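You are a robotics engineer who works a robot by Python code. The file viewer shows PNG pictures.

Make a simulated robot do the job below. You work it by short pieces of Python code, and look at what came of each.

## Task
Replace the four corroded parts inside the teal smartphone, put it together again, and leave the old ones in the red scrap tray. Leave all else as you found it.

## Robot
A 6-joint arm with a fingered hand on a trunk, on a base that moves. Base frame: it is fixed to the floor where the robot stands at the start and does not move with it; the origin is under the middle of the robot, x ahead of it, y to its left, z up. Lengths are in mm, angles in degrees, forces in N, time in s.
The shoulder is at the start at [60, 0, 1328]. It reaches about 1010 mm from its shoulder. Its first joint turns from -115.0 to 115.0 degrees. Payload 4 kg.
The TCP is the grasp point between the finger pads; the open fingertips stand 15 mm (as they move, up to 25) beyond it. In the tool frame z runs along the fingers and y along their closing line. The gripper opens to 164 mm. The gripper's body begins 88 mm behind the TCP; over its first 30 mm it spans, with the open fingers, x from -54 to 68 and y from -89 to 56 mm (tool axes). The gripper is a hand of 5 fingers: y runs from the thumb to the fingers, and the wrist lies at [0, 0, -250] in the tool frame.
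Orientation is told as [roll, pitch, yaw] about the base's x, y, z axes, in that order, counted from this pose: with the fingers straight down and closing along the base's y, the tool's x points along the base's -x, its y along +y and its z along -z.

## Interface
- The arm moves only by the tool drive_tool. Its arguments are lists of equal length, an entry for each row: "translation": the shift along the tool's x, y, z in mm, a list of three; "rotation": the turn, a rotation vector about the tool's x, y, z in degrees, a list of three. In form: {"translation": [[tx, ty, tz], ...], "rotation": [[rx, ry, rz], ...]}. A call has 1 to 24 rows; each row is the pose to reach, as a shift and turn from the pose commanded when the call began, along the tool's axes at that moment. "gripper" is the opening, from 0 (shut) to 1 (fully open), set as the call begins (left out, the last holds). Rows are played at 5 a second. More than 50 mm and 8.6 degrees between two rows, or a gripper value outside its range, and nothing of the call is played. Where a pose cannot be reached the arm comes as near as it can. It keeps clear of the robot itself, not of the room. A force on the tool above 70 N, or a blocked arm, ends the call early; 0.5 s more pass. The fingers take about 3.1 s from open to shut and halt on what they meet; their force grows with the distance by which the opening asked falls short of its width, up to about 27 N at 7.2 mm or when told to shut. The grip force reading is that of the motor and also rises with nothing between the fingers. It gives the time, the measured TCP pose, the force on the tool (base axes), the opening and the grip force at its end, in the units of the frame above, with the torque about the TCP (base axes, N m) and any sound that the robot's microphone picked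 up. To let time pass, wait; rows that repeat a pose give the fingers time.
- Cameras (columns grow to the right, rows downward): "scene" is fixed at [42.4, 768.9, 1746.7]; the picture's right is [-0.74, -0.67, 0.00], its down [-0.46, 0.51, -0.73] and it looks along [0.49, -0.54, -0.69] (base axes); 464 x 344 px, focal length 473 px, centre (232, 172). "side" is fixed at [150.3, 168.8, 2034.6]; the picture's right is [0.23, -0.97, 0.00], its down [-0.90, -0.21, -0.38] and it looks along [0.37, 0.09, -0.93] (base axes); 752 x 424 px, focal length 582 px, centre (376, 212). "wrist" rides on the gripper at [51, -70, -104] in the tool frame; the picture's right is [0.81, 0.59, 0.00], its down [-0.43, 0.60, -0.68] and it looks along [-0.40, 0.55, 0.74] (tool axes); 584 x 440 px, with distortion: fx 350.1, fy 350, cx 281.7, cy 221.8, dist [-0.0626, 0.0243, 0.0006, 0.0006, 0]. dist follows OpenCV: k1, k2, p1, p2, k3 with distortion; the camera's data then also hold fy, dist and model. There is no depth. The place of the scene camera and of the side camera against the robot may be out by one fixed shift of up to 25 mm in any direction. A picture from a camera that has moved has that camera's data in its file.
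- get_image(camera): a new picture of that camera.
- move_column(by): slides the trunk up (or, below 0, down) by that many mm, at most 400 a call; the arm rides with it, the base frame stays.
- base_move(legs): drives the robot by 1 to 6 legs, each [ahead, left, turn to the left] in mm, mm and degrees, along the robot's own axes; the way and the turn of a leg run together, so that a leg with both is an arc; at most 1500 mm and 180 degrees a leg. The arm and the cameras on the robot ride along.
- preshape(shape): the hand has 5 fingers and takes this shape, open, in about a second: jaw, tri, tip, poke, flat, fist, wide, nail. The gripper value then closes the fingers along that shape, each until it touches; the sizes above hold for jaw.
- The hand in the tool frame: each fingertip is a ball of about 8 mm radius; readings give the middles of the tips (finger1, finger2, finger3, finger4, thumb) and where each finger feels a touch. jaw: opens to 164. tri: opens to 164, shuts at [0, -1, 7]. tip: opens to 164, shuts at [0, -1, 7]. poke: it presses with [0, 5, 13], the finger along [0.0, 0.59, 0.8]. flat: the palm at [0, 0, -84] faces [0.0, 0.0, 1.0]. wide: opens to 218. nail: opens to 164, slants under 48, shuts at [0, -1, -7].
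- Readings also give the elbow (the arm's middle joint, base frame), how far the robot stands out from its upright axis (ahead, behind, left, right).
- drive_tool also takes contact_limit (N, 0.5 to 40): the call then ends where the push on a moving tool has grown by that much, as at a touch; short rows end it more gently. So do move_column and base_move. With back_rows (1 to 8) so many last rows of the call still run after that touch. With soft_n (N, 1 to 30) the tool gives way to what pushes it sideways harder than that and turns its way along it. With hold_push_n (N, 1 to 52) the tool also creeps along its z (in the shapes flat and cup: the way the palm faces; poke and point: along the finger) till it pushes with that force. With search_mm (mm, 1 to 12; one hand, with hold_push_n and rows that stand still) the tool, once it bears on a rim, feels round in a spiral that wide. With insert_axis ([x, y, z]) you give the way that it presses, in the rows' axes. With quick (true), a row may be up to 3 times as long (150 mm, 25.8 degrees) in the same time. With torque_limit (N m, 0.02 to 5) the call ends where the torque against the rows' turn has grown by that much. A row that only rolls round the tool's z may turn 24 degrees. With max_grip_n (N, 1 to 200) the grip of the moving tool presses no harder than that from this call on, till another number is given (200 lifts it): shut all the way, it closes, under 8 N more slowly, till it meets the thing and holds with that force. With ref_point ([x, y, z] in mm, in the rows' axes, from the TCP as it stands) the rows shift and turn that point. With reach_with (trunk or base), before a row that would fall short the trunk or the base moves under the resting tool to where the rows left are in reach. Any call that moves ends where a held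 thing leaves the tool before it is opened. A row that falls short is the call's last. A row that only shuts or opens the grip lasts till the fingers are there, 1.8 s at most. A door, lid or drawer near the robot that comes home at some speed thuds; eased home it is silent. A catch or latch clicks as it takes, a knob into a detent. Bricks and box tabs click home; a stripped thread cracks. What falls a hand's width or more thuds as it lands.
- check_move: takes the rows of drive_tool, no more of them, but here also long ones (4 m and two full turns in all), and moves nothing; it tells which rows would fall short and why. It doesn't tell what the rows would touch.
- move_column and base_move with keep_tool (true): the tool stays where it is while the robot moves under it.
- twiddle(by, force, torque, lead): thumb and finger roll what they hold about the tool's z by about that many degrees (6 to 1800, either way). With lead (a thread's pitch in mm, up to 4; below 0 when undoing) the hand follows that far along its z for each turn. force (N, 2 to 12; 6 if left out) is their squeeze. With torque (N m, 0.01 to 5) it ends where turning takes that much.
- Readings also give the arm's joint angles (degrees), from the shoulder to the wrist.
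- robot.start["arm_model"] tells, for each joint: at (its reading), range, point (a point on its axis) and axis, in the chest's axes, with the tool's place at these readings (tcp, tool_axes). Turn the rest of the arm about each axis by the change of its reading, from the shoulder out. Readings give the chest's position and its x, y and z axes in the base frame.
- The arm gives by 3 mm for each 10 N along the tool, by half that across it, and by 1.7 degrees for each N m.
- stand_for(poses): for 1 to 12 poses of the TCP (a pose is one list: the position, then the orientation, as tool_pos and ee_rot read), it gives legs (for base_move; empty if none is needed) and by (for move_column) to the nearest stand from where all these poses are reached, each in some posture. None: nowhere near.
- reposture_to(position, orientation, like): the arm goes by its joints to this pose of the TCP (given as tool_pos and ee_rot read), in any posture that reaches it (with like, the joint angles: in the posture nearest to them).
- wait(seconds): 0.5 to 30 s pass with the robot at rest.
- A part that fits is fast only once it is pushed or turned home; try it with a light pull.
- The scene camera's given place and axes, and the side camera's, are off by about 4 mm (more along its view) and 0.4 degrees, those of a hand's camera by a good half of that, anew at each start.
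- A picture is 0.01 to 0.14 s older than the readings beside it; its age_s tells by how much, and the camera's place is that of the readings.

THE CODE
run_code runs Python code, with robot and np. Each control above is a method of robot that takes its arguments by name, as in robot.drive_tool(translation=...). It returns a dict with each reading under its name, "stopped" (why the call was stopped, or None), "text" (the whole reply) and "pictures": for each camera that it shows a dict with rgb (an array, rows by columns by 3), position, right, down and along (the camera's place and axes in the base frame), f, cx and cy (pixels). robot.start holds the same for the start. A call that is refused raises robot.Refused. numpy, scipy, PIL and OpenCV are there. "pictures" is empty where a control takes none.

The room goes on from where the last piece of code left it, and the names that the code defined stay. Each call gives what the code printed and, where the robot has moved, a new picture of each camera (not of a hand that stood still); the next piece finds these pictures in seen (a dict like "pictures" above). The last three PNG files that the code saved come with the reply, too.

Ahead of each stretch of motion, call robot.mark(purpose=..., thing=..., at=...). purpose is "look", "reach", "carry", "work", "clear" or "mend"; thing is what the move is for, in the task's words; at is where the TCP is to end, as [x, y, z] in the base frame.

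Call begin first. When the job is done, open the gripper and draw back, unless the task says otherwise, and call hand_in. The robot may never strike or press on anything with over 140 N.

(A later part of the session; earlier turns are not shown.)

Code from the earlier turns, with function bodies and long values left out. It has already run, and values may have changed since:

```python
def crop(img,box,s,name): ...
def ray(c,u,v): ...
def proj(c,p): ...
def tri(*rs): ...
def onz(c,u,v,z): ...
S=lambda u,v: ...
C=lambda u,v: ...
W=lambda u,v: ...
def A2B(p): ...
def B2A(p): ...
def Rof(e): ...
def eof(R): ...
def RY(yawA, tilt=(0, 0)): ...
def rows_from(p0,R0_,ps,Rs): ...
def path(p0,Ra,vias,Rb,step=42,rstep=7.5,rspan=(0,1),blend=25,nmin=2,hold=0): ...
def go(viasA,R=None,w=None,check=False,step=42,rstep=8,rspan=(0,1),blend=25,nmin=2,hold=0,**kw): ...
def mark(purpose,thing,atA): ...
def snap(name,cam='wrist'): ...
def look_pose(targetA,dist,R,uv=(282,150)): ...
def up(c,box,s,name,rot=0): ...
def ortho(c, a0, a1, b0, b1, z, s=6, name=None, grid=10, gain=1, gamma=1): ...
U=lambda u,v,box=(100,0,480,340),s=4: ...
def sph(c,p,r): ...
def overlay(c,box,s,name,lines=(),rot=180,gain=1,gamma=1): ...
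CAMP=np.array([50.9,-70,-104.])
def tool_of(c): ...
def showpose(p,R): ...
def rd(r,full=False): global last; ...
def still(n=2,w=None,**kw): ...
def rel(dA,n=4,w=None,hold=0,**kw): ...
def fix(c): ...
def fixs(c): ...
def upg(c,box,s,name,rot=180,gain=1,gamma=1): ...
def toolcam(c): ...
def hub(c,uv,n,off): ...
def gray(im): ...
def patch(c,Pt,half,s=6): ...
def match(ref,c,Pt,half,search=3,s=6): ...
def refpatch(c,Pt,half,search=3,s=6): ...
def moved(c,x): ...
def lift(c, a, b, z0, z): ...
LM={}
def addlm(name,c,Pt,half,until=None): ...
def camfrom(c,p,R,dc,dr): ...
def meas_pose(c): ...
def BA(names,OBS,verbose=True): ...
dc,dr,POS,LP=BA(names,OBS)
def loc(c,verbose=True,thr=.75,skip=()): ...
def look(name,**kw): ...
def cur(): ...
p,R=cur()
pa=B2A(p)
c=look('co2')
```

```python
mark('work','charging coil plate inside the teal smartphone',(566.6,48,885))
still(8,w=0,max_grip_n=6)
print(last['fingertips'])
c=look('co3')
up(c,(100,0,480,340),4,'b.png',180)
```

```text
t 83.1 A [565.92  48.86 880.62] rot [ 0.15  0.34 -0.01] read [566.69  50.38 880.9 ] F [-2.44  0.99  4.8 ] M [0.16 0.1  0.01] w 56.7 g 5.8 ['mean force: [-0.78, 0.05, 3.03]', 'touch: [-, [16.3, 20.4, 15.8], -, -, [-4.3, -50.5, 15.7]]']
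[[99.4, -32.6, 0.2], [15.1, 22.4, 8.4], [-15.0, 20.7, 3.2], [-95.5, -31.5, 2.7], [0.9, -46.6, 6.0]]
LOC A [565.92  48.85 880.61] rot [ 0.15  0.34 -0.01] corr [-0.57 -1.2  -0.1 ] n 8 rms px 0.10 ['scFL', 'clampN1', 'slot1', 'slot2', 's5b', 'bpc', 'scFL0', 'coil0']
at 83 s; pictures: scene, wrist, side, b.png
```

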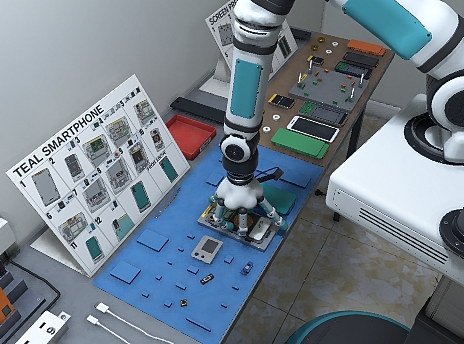

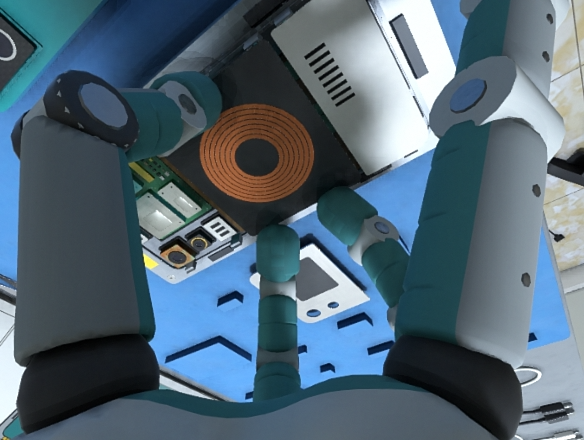

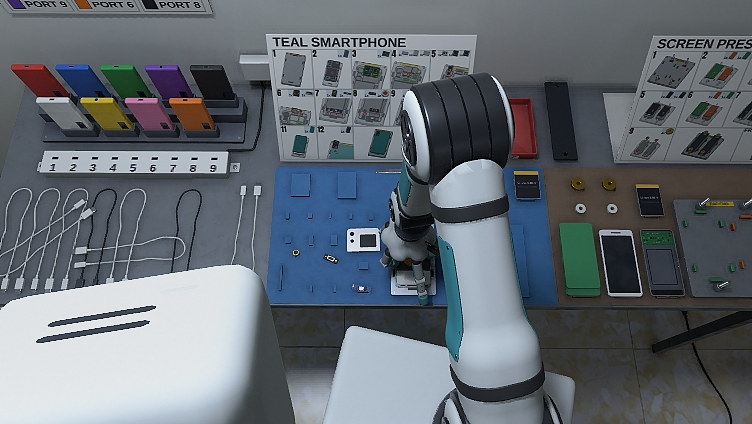

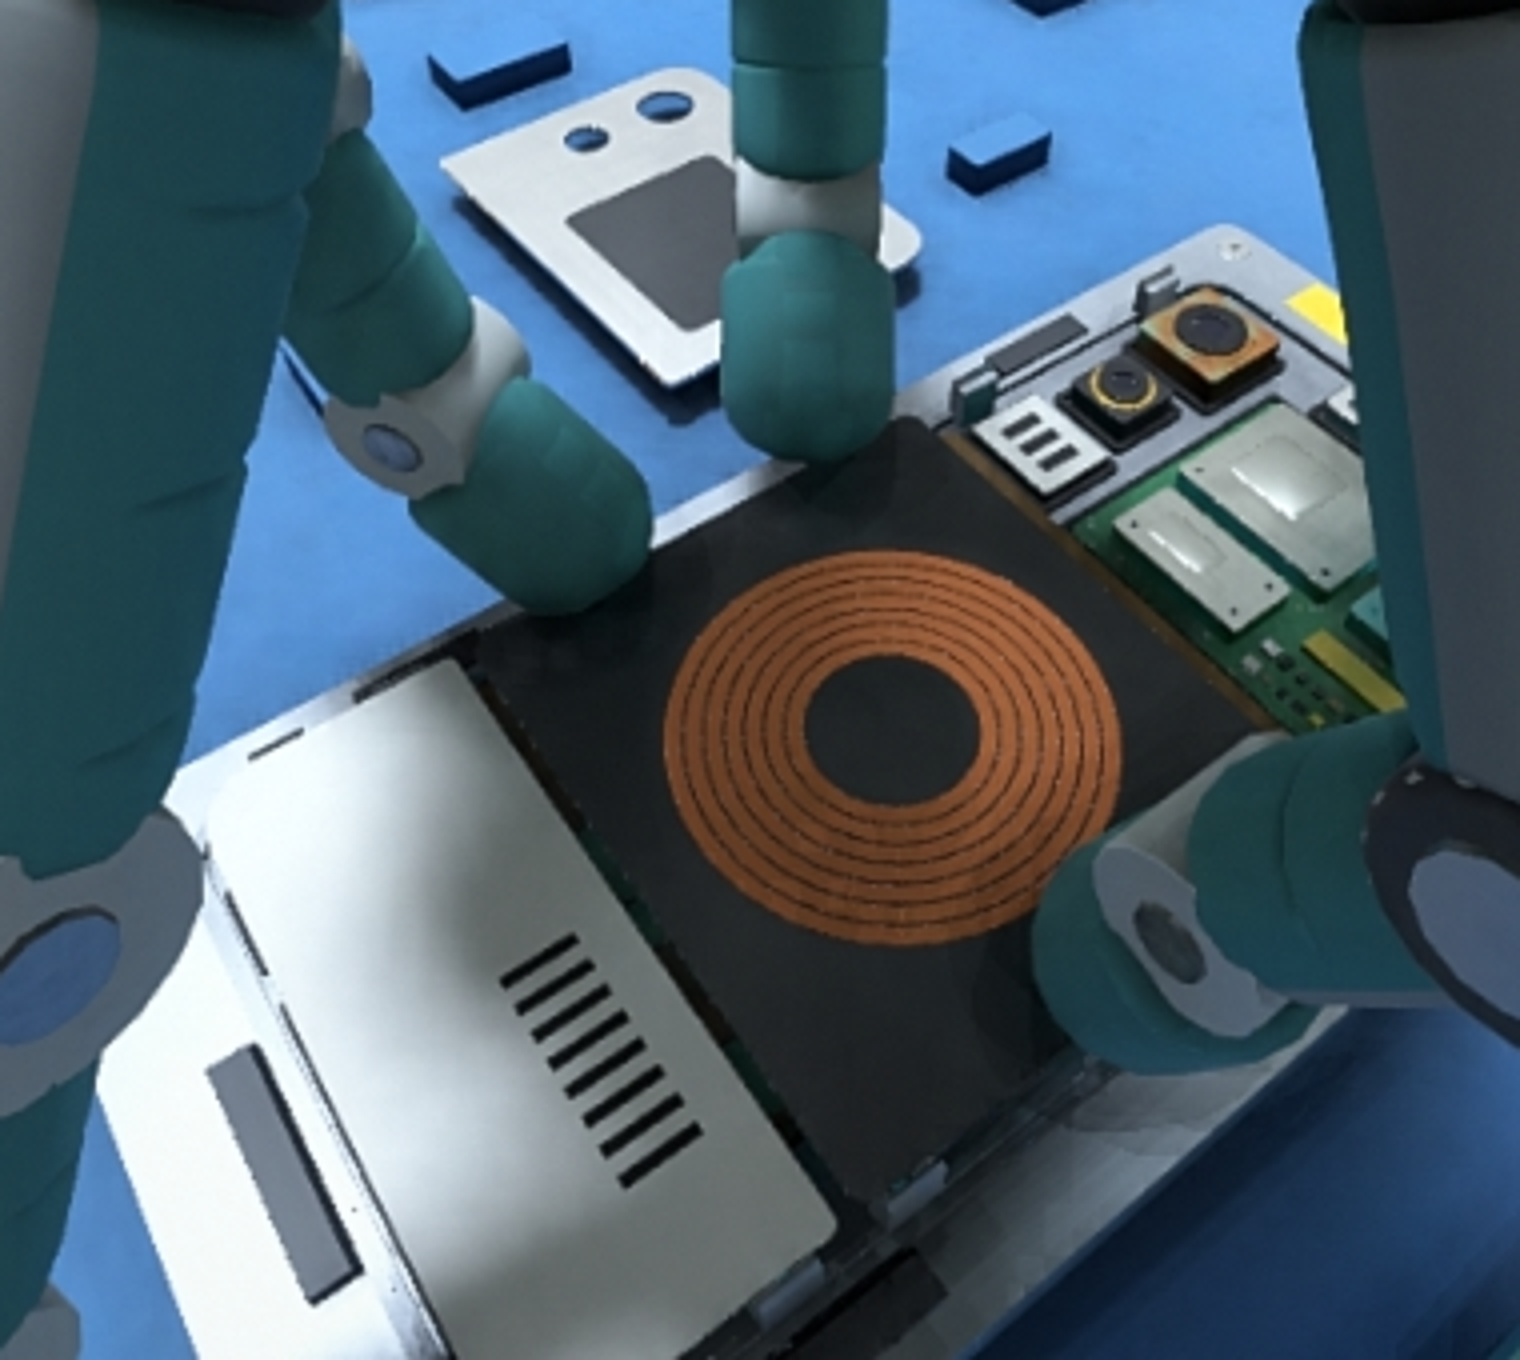

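```python
rd(robot.wait(seconds=1.0)); print(last['fingertips'])
c=look('co4')
CAMT=CAMP+dc
def toolcam(c): return camfrom(c,np.zeros(3),np.eye(3),dc,dr)
overlay(c,(150,60,420,320),5,'a.png',[sph(toolcam(c),np.array(t),7.5) for t in c['tips']],gamma=.7)
```

```text
t 84.1 A [565.92  48.86 880.62] rot [ 0.15  0.34 -0.01] read [566.69  50.38 880.9 ] F [-1.67  1.22  4.7 ] M [0.13 0.09 0.04] w 56.7 g 6.0 ['mean force: [-2.16, 0.42, 5.08]', 'touch: [-, [15.7, 19.7, 16.6], -, -, [-3.6, -50.9, 15.4]]']
[[99.4, -32.6, 0.2], [15.1, 22.4, 8.4], [-15.0, 20.7, 3.2], [-97.9, -32.5, 0.2], [0.9, -46.6, 6.0]]
LOC A [565.92  48.86 880.61] rot [ 0.15  0.34 -0.01] corr [-0.57 -1.19 -0.15] n 8 rms px 0.10 ['scFL', 'clampN1', 'slot1', 'slot2', 's5b', 'bpc', 'scFL0', 'coil0']
at 84 s; pictures: scene, wrist, side, a.png
```

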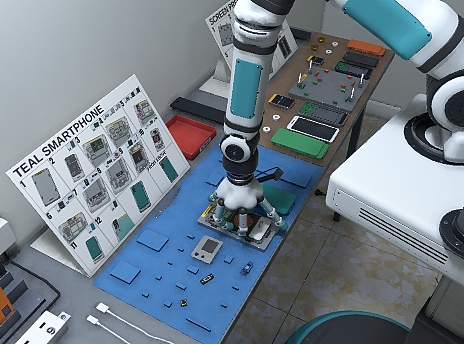

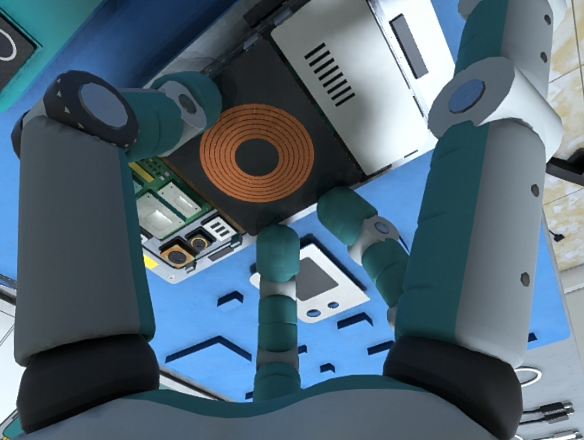

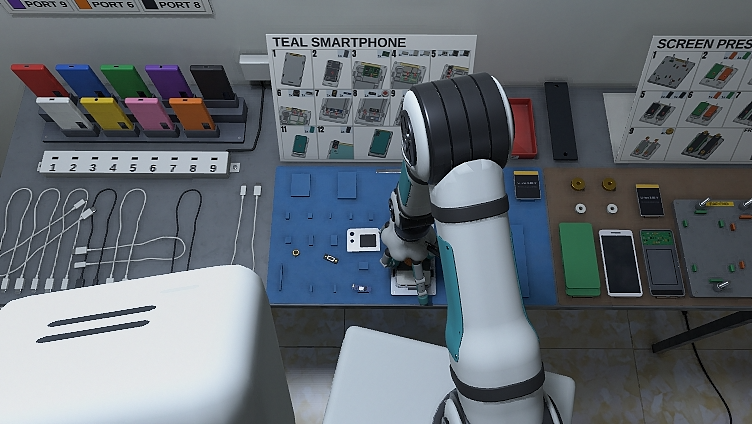

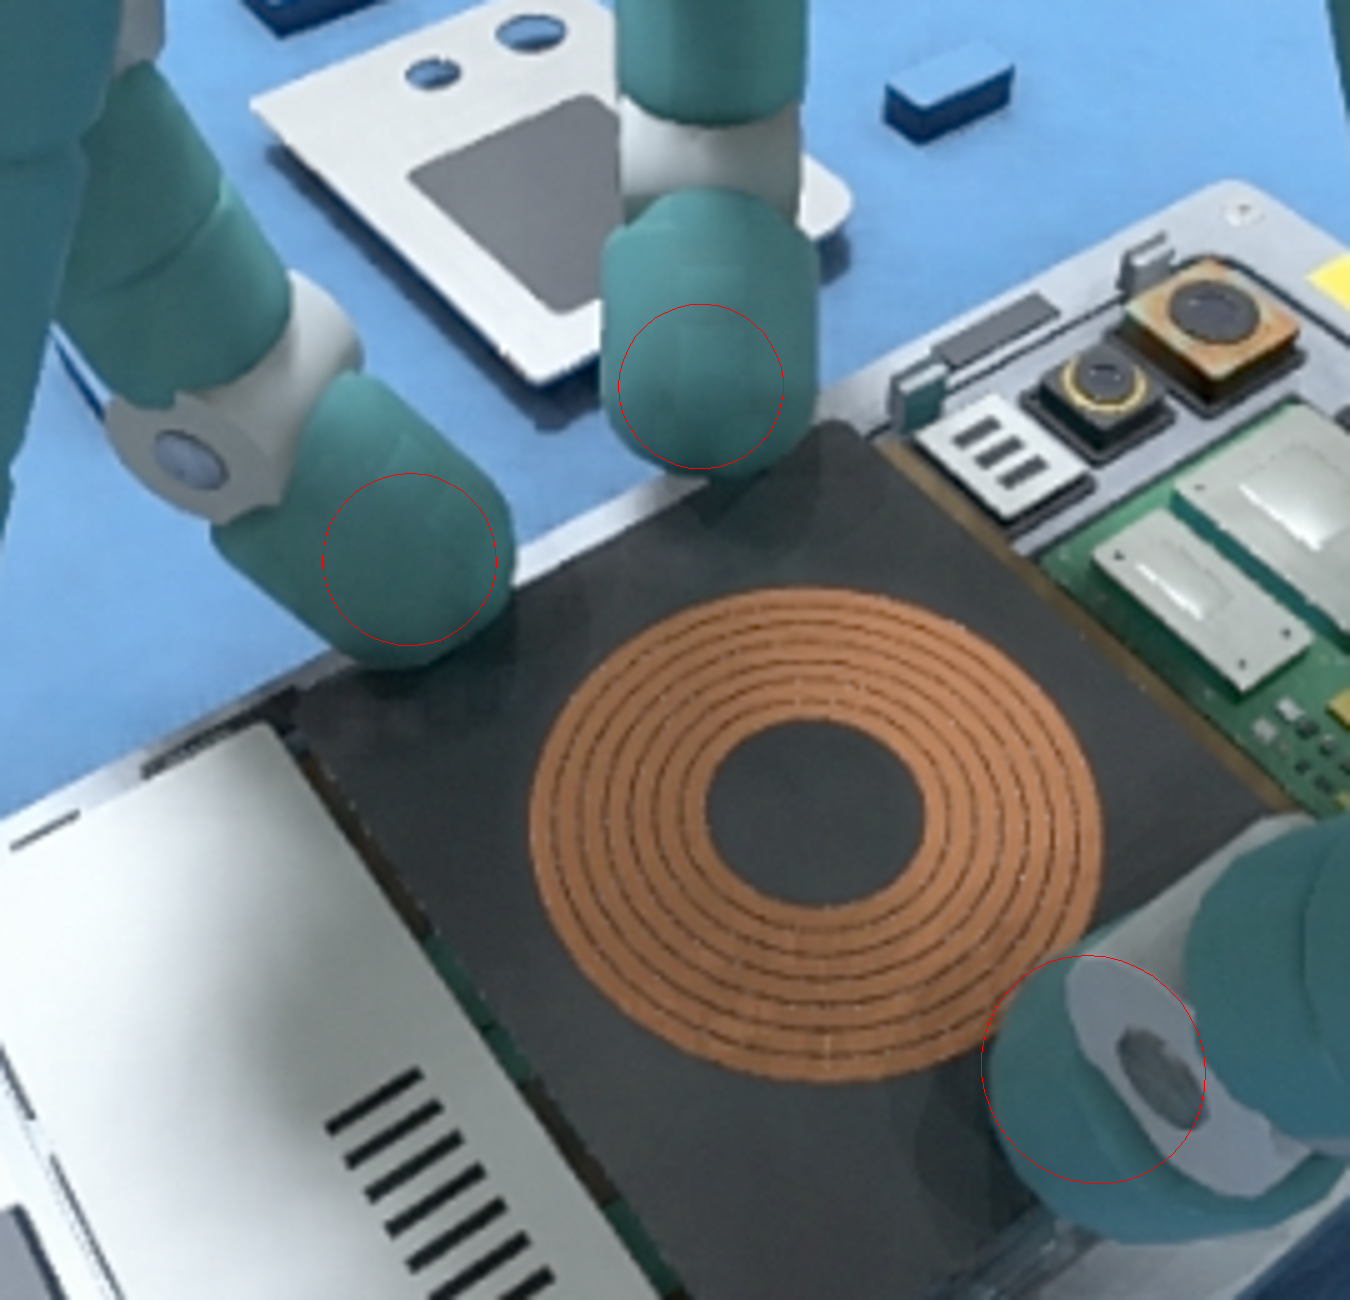

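```python
mark('mend','charging coil plate inside the teal smartphone',(566.6,54.2,873))
still(1,w=116)
go([(566.6,54.2,872.8)],RY(0),nmin=6,contact_limit=2.5)
print(last['fingertips'])
c=look('co5')
```

```text
t 85.8 A [566.17  49.1  880.77] rot [0.11 0.38 0.01] read [566.95  50.63 881.1 ] F [ 0.01 -0.82  0.2 ] M [-0.01 -0.02  0.02] w 115.6 g 0.1 ['mean force: [-0.46, -0.45, -0.1]']
t 87.5 A [566.85  53.09 870.89] rot [-0.05 -0.55 -0.02] read [567.04  53.59 869.4 ] F [0.35 1.05 0.6 ] M [-0.02  0.   -0.01] w 116.2 g 0.0 []
[[112.0, -35.6, -11.3], [38.3, 54.0, 6.5], [-39.0, 52.5, 7.2], [-113.0, -37.2, -10.6], [-0.2, -65.5, 6.9]]
LOC A [566.85  53.1  870.89] rot [-0.05 -0.55 -0.02] corr [-0.53 -1.13  0.46] n 10 rms px 0.17 ['scFL', 'labL', 'scNL', 'clampN1', 'slot1', 'slot2', 's5b', 'bpc', 'scFL0', 'coil0']
at 87 s; pictures: scene, wrist, side
```

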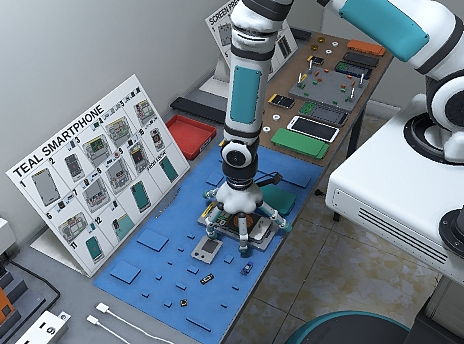

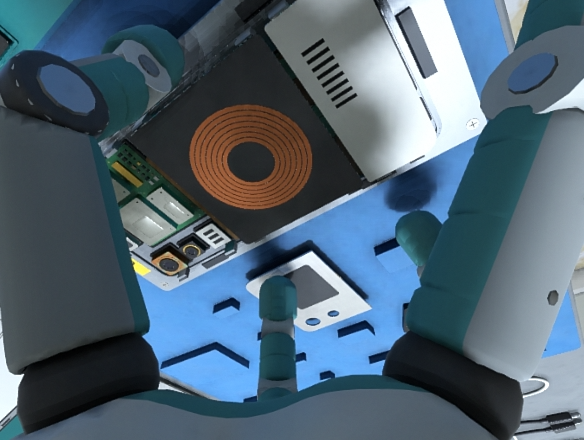

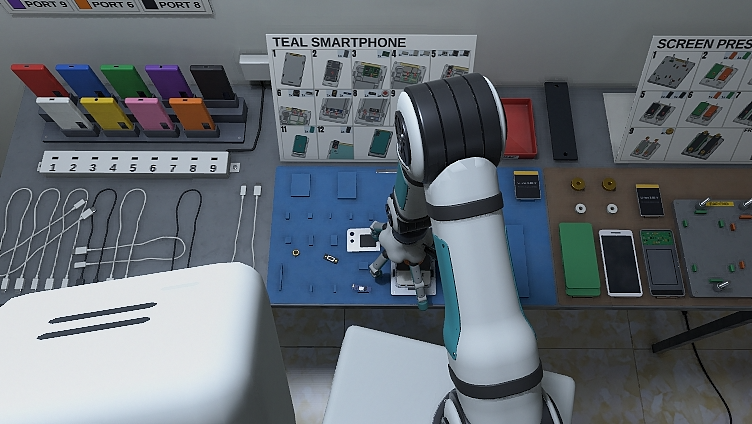

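```python
go([(566.6,54.2,873.0)],RY(0),nmin=2)
c=look('co6')
```

```text
t 88.3 A [567.27  54.99 873.47] rot [ 0.14  0.2  -0.04] read [567.7   56.41 873.1 ] F [ 0.95 -0.33  0.5 ] M [-0.01 -0.02  0.01] w 116.2 g 0.0 []
LOC A [567.27  54.99 873.48] rot [ 0.14  0.2  -0.04] corr [-0.31 -1.64 -0.05] n 9 rms px 0.10 ['scFL', 'scNL', 'clampN1', 'slot1', 'slot2', 's5b', 'bpc', 'scFL0', 'coil0']
at 88 s; pictures: scene, wrist, side
```

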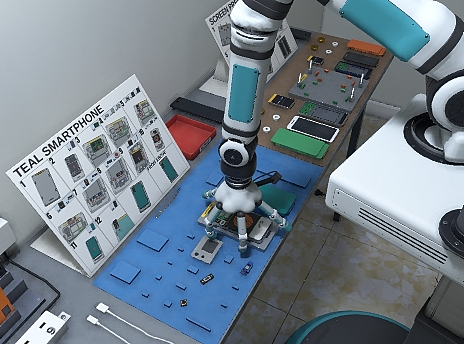

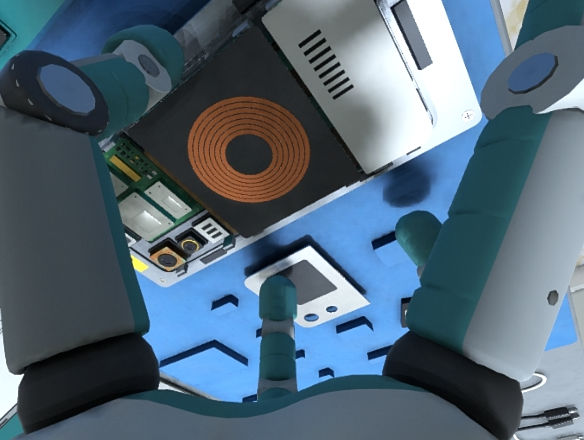

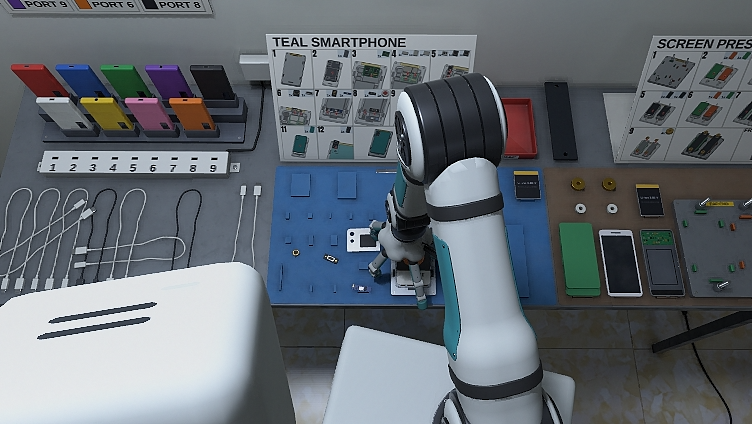

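```python
still(7,w=0,max_grip_n=8)
print(last['fingertips'])
c=look('co7')
up(c,(100,0,480,340),4,'b.png',180)
```

```text
t 93.3 A [567.19  55.27 873.2 ] rot [ 0.2   0.13 -0.04] read [567.65  56.63 872.9 ] F [0.5  2.97 0.  ] M [ 0.04 -0.04  0.02] w 68.5 g 7.9 ['mean force: [-0.4, 0.82, 0.03]', 'touch: [-, [15.8, 14.8, 13.8], [-14.9, 15.4, 13.3], -, [0.4, -57.1, 7.3]]']
[[88.9, -29.0, 4.9], [12.7, 19.9, 6.2], [-13.0, 19.9, 6.9], [-91.1, -28.9, 4.6], [0.3, -62.1, 5.7]]
LOC A [567.19  55.27 873.2 ] rot [ 0.2   0.13 -0.04] corr [-0.34 -1.63 -0.13] n 8 rms px 0.07 ['scFL', 'clampN1', 'slot1', 'slot2', 's5b', 'bpc', 'scFL0', 'coil0']
at 93 s; pictures: scene, wrist, side, b.png
```

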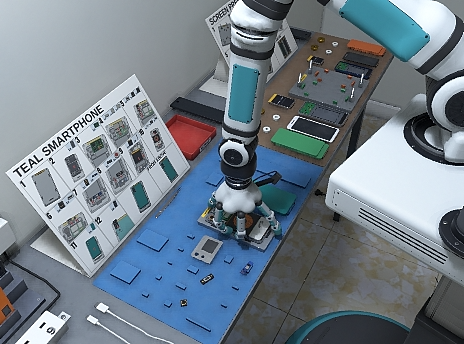

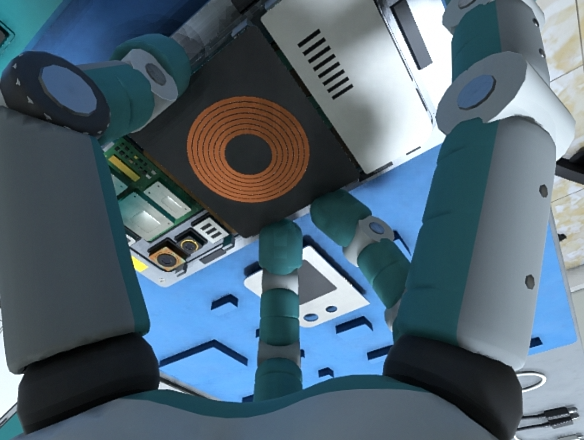

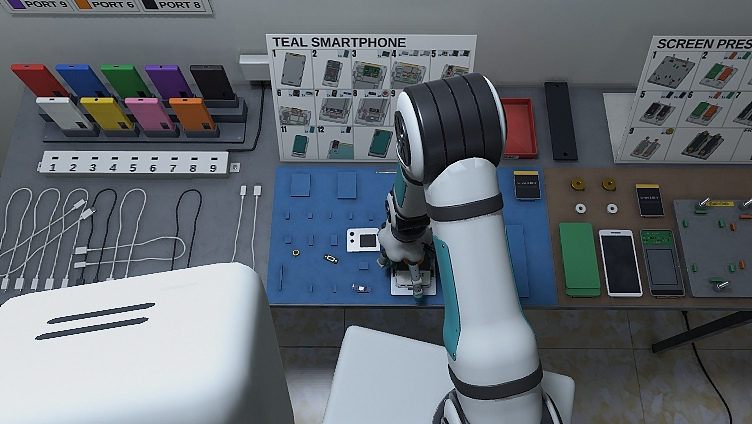

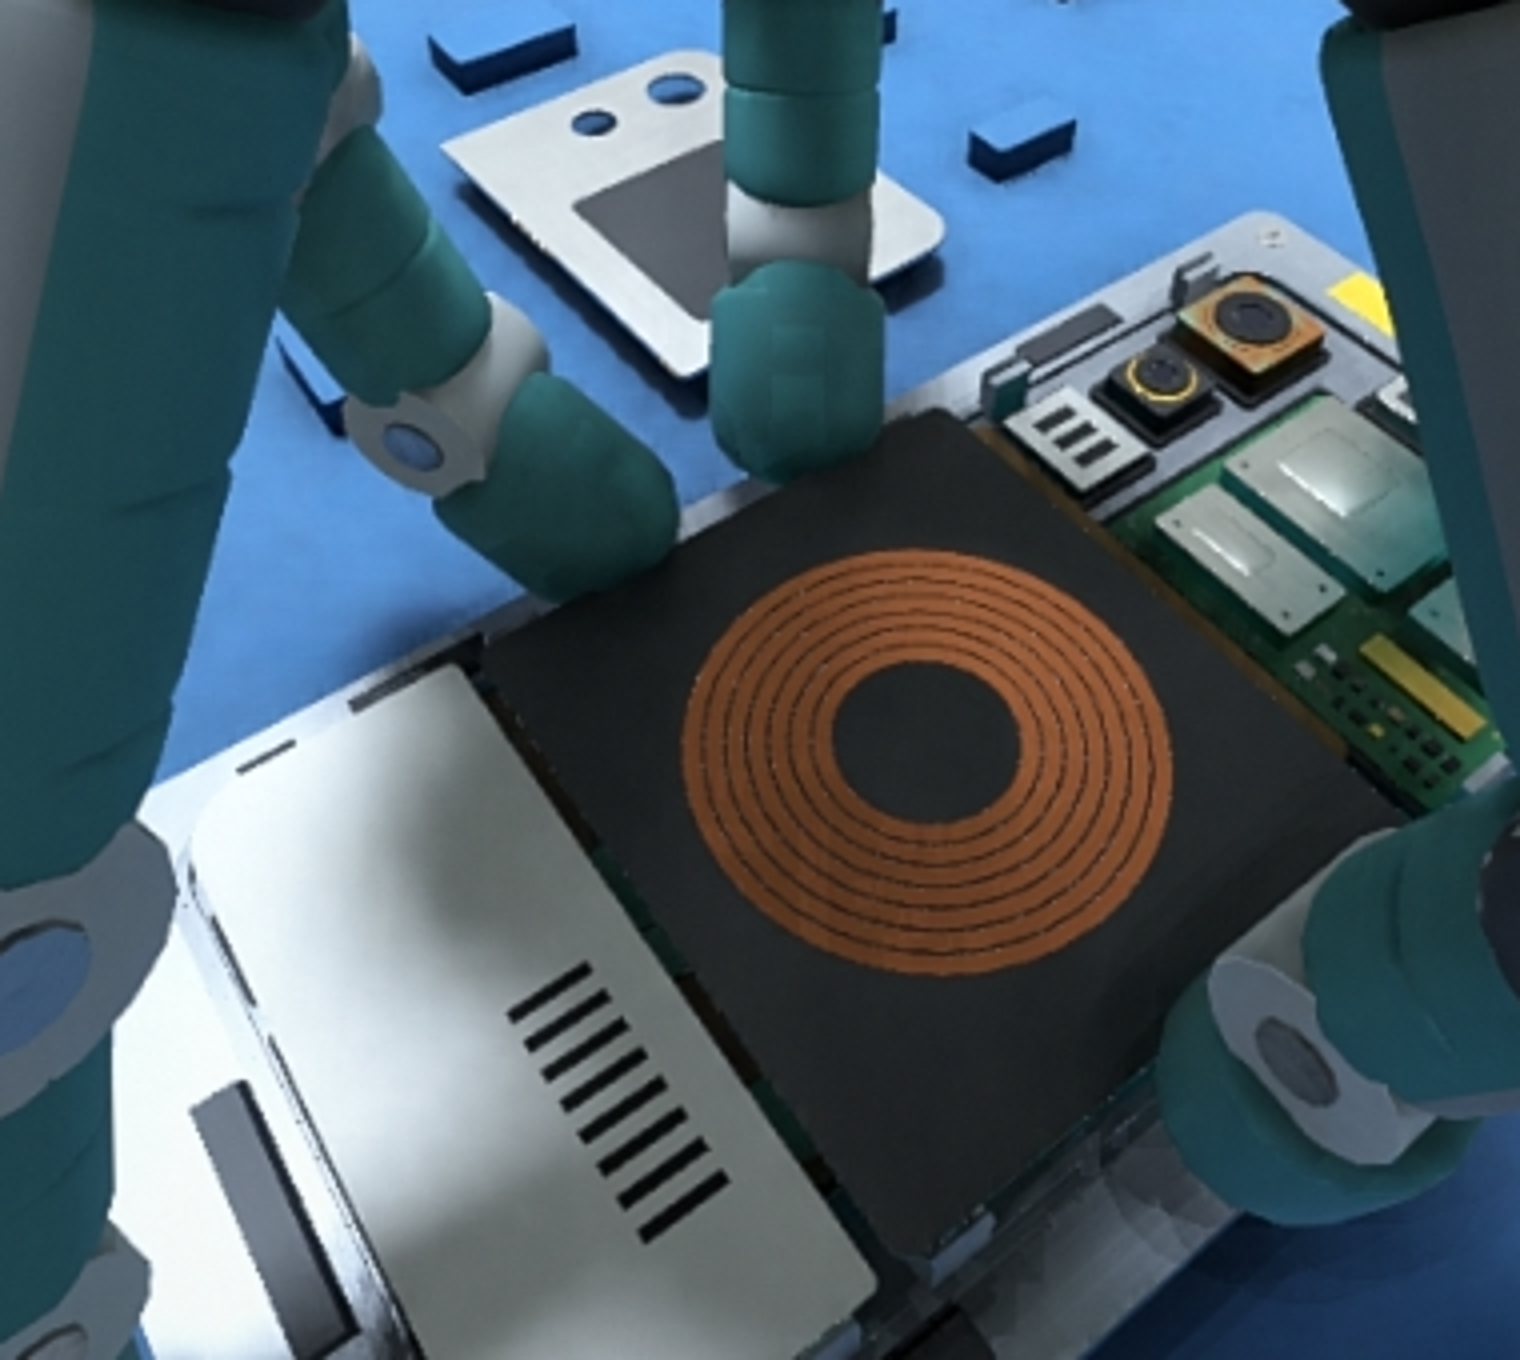

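```python
mark('work','charging coil plate inside the teal smartphone',(567,55.3,879))
rel((0,0.3,3),5,contact_limit=12)
print(last['fingertips'])
c=look('co8')
up(c,(100,0,480,340),4,'b.png',180)
```

```text
t 94.8 A [566.8   55.46 877.47] rot [0.07 0.19 0.  ] read [566.31  57.46 876.3 ] F [-1.71  1.02  3.6 ] M [-0.08  0.04 -0.06] w 64.8 g 6.1 ['touch: [-, [10.7, 12.8, 14.3], [-13.8, 12.5, 12.9], -, [-0.4, -57.7, 12.4]]']
[[97.3, -32.9, 0.1], [9.3, 15.7, 6.2], [-11.3, 16.1, 5.2], [-98.2, -31.6, 0.0], [-0.4, -59.5, 5.6]]
LOC A [566.8   55.46 877.48] rot [0.07 0.19 0.  ] corr [ 0.17 -1.81  0.59] n 9 rms px 0.11 ['scFL', 'labL', 'clampN1', 'slot1', 'slot2', 's5b', 'bpc', 'scFL0', 'coil0']
at 95 s; pictures: scene, wrist, side, b.png
```

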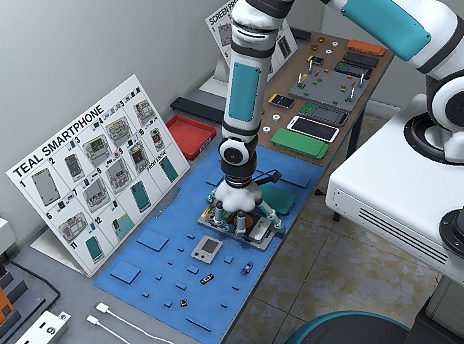

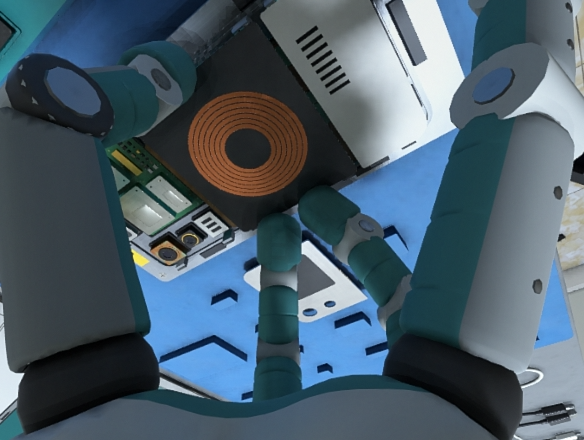

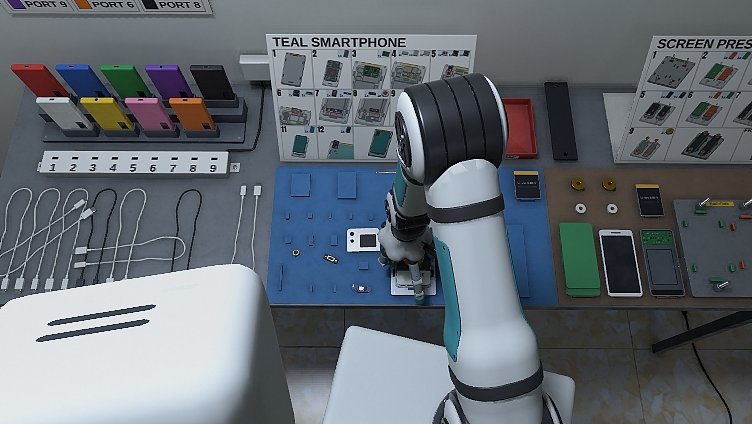

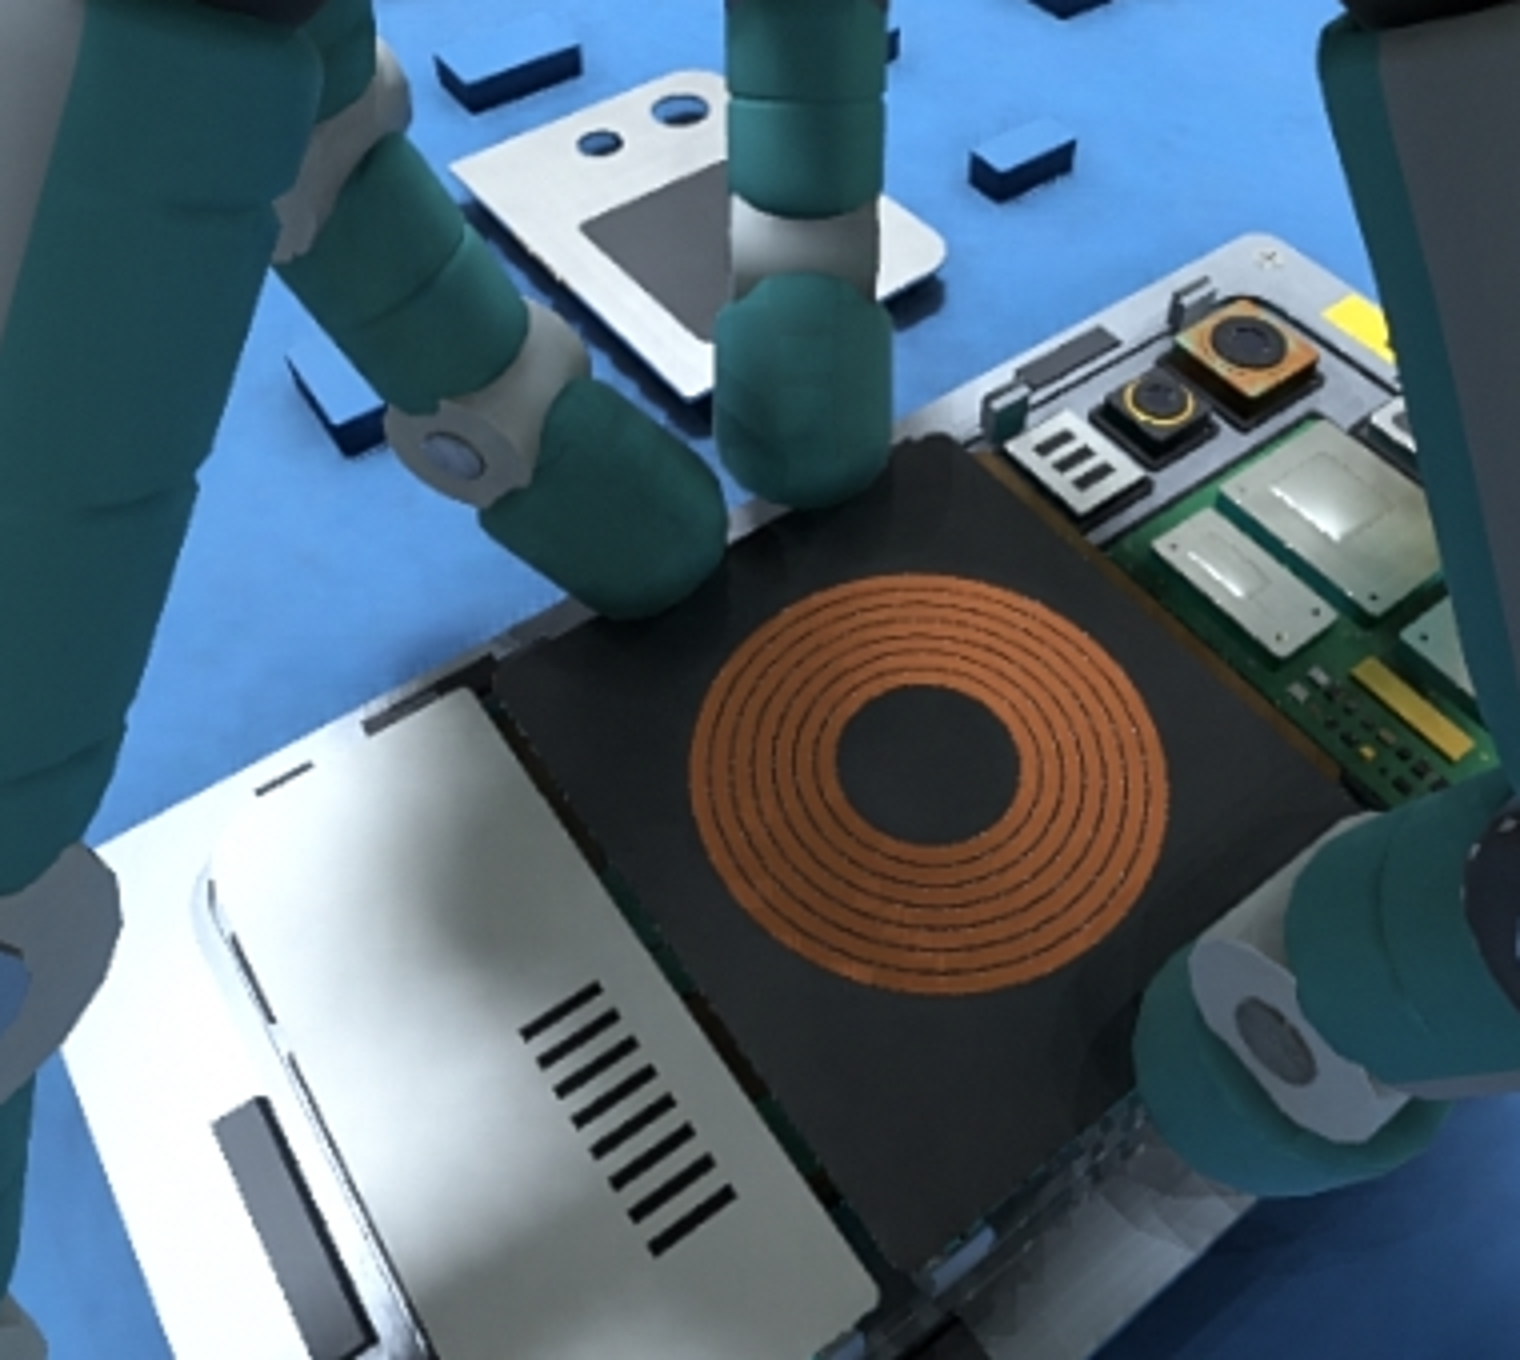

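```python
rel((0,0,1.6),2,hold=2)
print(last['fingertips'])
c=look('co9')
```

```text
t 95.8 A [567.01  55.95 878.88] rot [ 0.21  0.16 -0.01] read [567.19  56.43 878.6 ] F [-1.16  5.1   2.4 ] M [ 0.07 -0.03 -0.01] w 55.1 g 8.1 ['mean force: [-2.62, 5.13, 3.71]', 'touch: [-, [10.6, 13.3, 13.5], [-11.8, 13.9, 12.9], -, [-3.3, -56.5, 13.5]]']
[[90.3, -29.2, 4.4], [8.7, 14.0, 7.7], [-9.8, 15.3, 7.7], [-90.8, -29.1, 4.9], [0.3, -53.7, 5.7]]
LOC A [567.01  55.95 878.89] rot [ 0.21  0.16 -0.01] corr [-0.85 -1.06  0.89] n 8 rms px 0.10 ['scFL', 'clampN1', 'slot1', 'slot2', 's5b', 'bpc', 'scFL0', 'coil0']
at 96 s; pictures: scene, wrist, side
```

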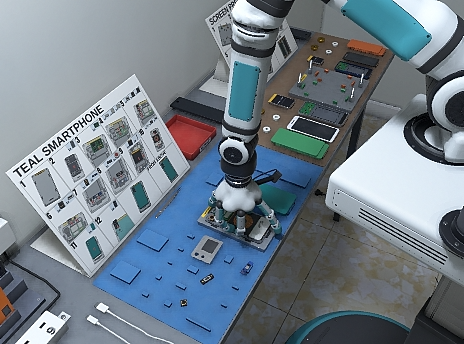

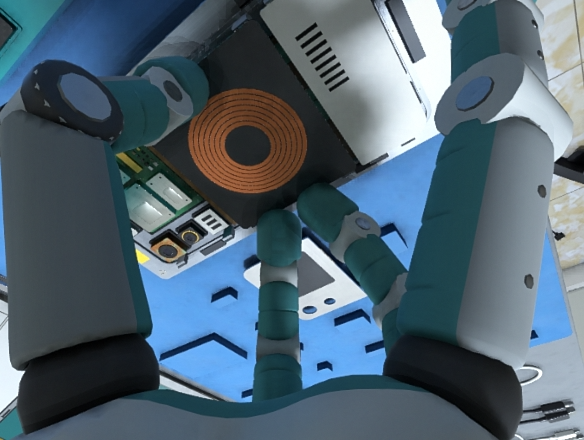

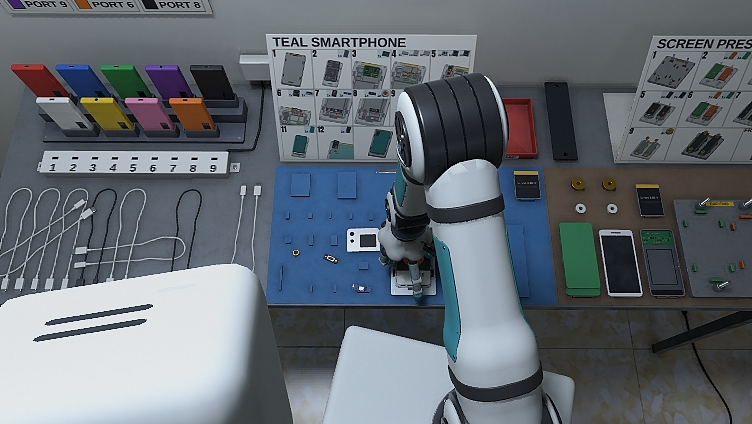

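```python
rel((0.5,2.0,1.6),3,hold=1)
print(last['fingertips'])
c=look('co10')
```

```text
t 96.7 A [567.1   56.86 878.91] rot [ 0.1   0.24 -0.04] read [567.07  58.51 877.6 ] F [-0.54  0.74 -0.9 ] M [-0.05 -0.02 -0.03] w 55.2 g 8.2 ['touch: [-, [11.1, 11.7, 13.9], [-12.8, 12.1, 14.3], -, [-3.1, -56.1, 14.0]]']
[[90.3, -29.2, 4.4], [8.7, 14.0, 7.7], [-9.8, 14.0, 6.6], [-89.7, -29.4, 4.7], [0.6, -54.7, 6.4]]
LOC A [567.1   56.86 878.91] rot [ 0.1   0.24 -0.04] corr [-0.13 -1.5   0.77] n 8 rms px 0.13 ['scFL', 'clampN1', 'slot1', 'slot2', 's5b', 'bpc', 'scFL0', 'coil0']
at 97 s; pictures: scene, wrist, side
```

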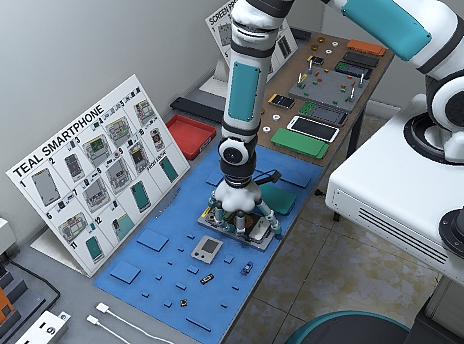

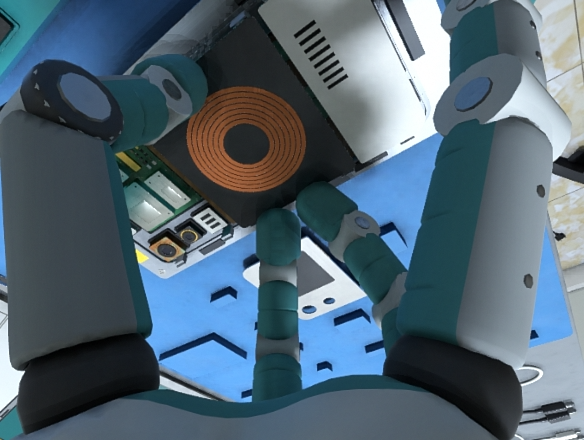

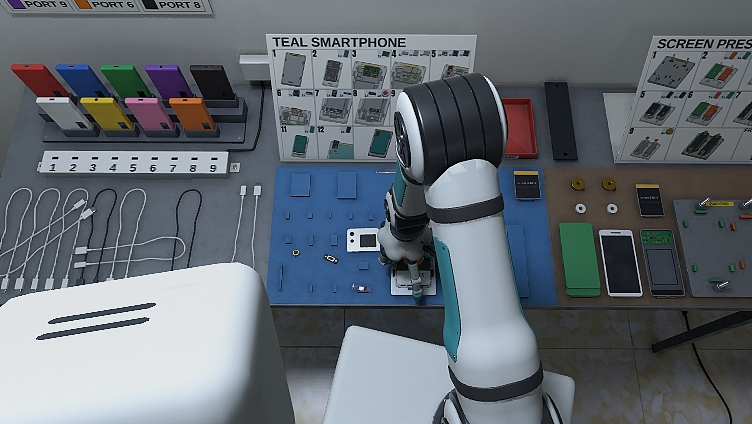

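```python
for i in range(3):
    r=rel((0,0,1.7),3,w=0,max_grip_n=6)
    print(last['fingertips'])
    if r['stopped'] or 'pop' in r['text']: break
c=look('co11')
up(c,(100,0,480,340),4,'b.png',180)
```

```text
t 97.8 A [567.82  56.84 881.17] rot [ 0.2   0.2  -0.08] read [568.44  57.78 879.5 ] F [-1.53  0.05 -0.6 ] M [ 0.03  0.03 -0.02] w 55.3 g 6.0 ['touch: [-, [10.7, 11.7, 14.4], [-10.0, 11.7, 13.3], -, [-4.8, -59.0, 13.4]]', 'heard: pop']
[[87.7, -28.8, 4.5], [7.9, 12.8, 5.9], [-8.0, 12.7, 7.0], [-89.7, -29.4, 4.7], [-0.2, -55.1, 5.9]]
LOC A [567.82  56.84 881.17] rot [ 0.2   0.2  -0.08] corr [-0.75 -1.24  0.67] n 7 rms px 0.10 ['scFL', 'labL', 'clampN1', 'slot1', 's5b', 'bpc', 'scFL0']
at 98 s; pictures: scene, wrist, side, b.png
```

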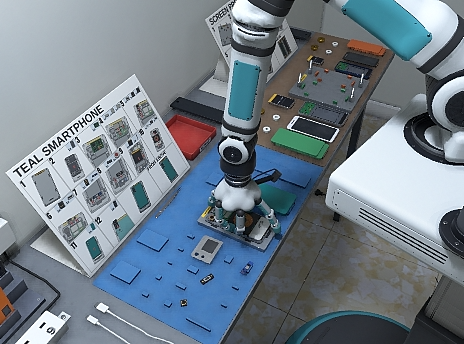

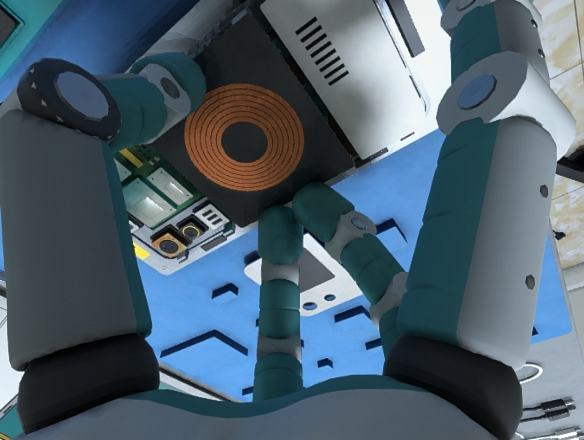

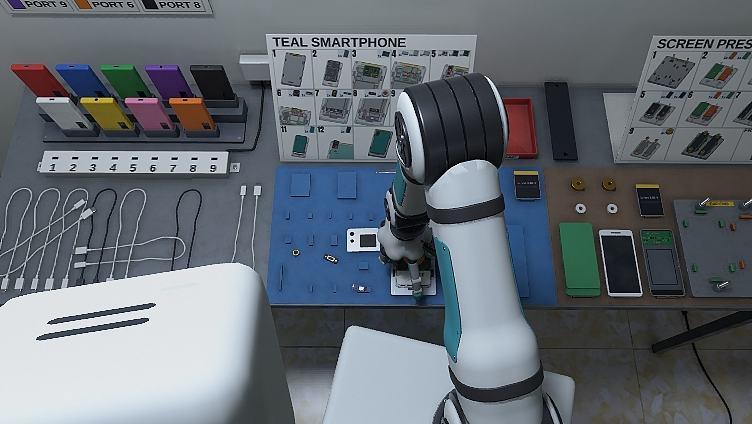

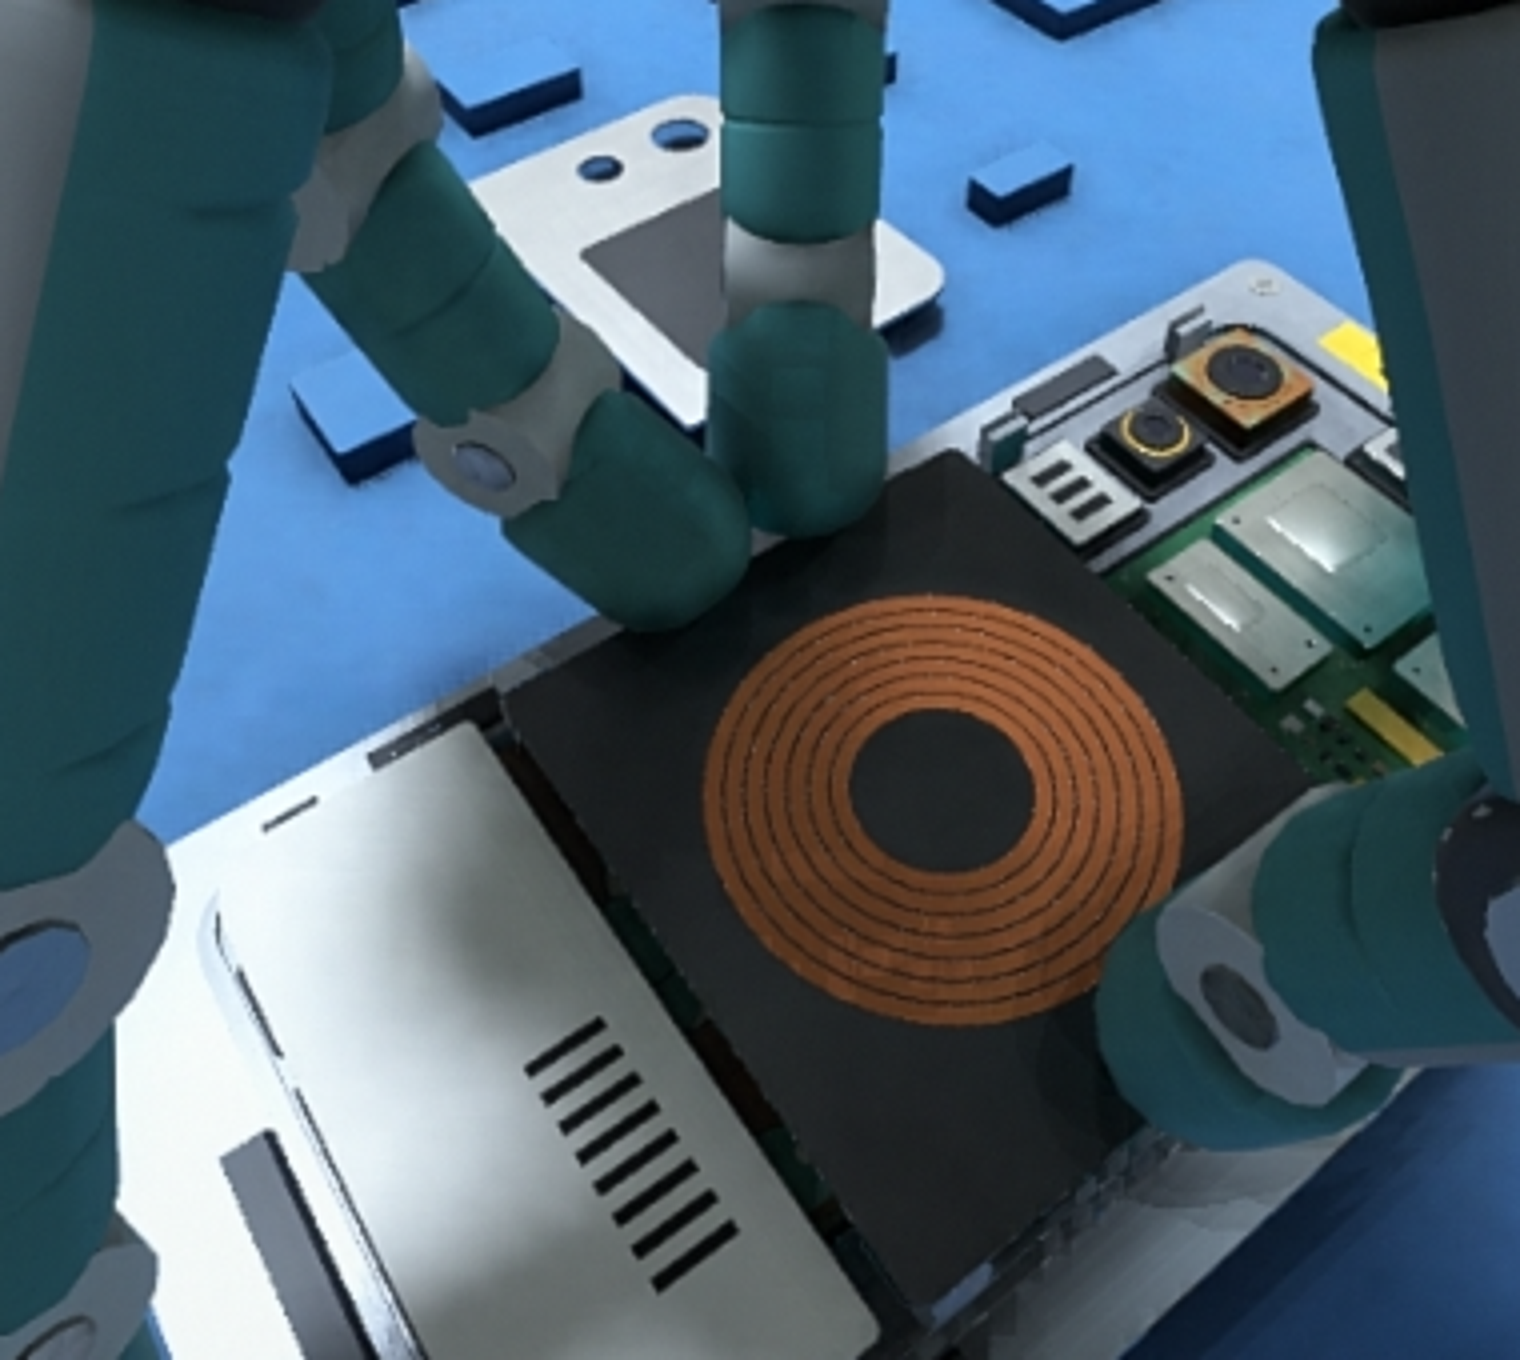

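```python
LM.pop('coil0')
mark('carry','charging coil plate inside the teal smartphone',(565,-162.7,863.5))
p,R=cur();pa=B2A(p)
go([pa+[0,0,20],(565,-162.7,900),(565,-162.7,870)],RY(0),step=22,blend=14)
print(last['fingertips'])
c=look('co12')
ortho(c['cam'],495,675,-240,-120,856,7,'a.png')
s=snap('side3','side'); ortho(fixs(s),470,690,-30,100,864,6,'b.png')
```

```text
t 101.4 A [ 566.51 -161.32  870.8 ] rot [-0.15  0.04 -0.11] read [ 566.17 -162.2   869.9 ] F [ 1.05 -0.35 -0.4 ] M [-0.01 -0.01 -0.01] w 55.2 g 5.2 ['touch: [-, [8.7, 9.5, 12.6], [-9.2, 10.1, 13.6], -, [-4.7, -59.5, 14.6]]']
[[87.7, -28.8, 4.5], [7.0, 12.2, 6.4], [-8.0, 12.7, 7.0], [-89.7, -29.4, 4.7], [-0.2, -55.1, 5.9]]
LOC A [ 566.51 -161.32  870.8 ] rot [-0.15  0.04 -0.11] corr [0.39 0.11 0.47] n 2 rms px 0.28 ['scNL', 'clampN1']
at 101 s; pictures: scene, wrist, side, a.png, b.png
```

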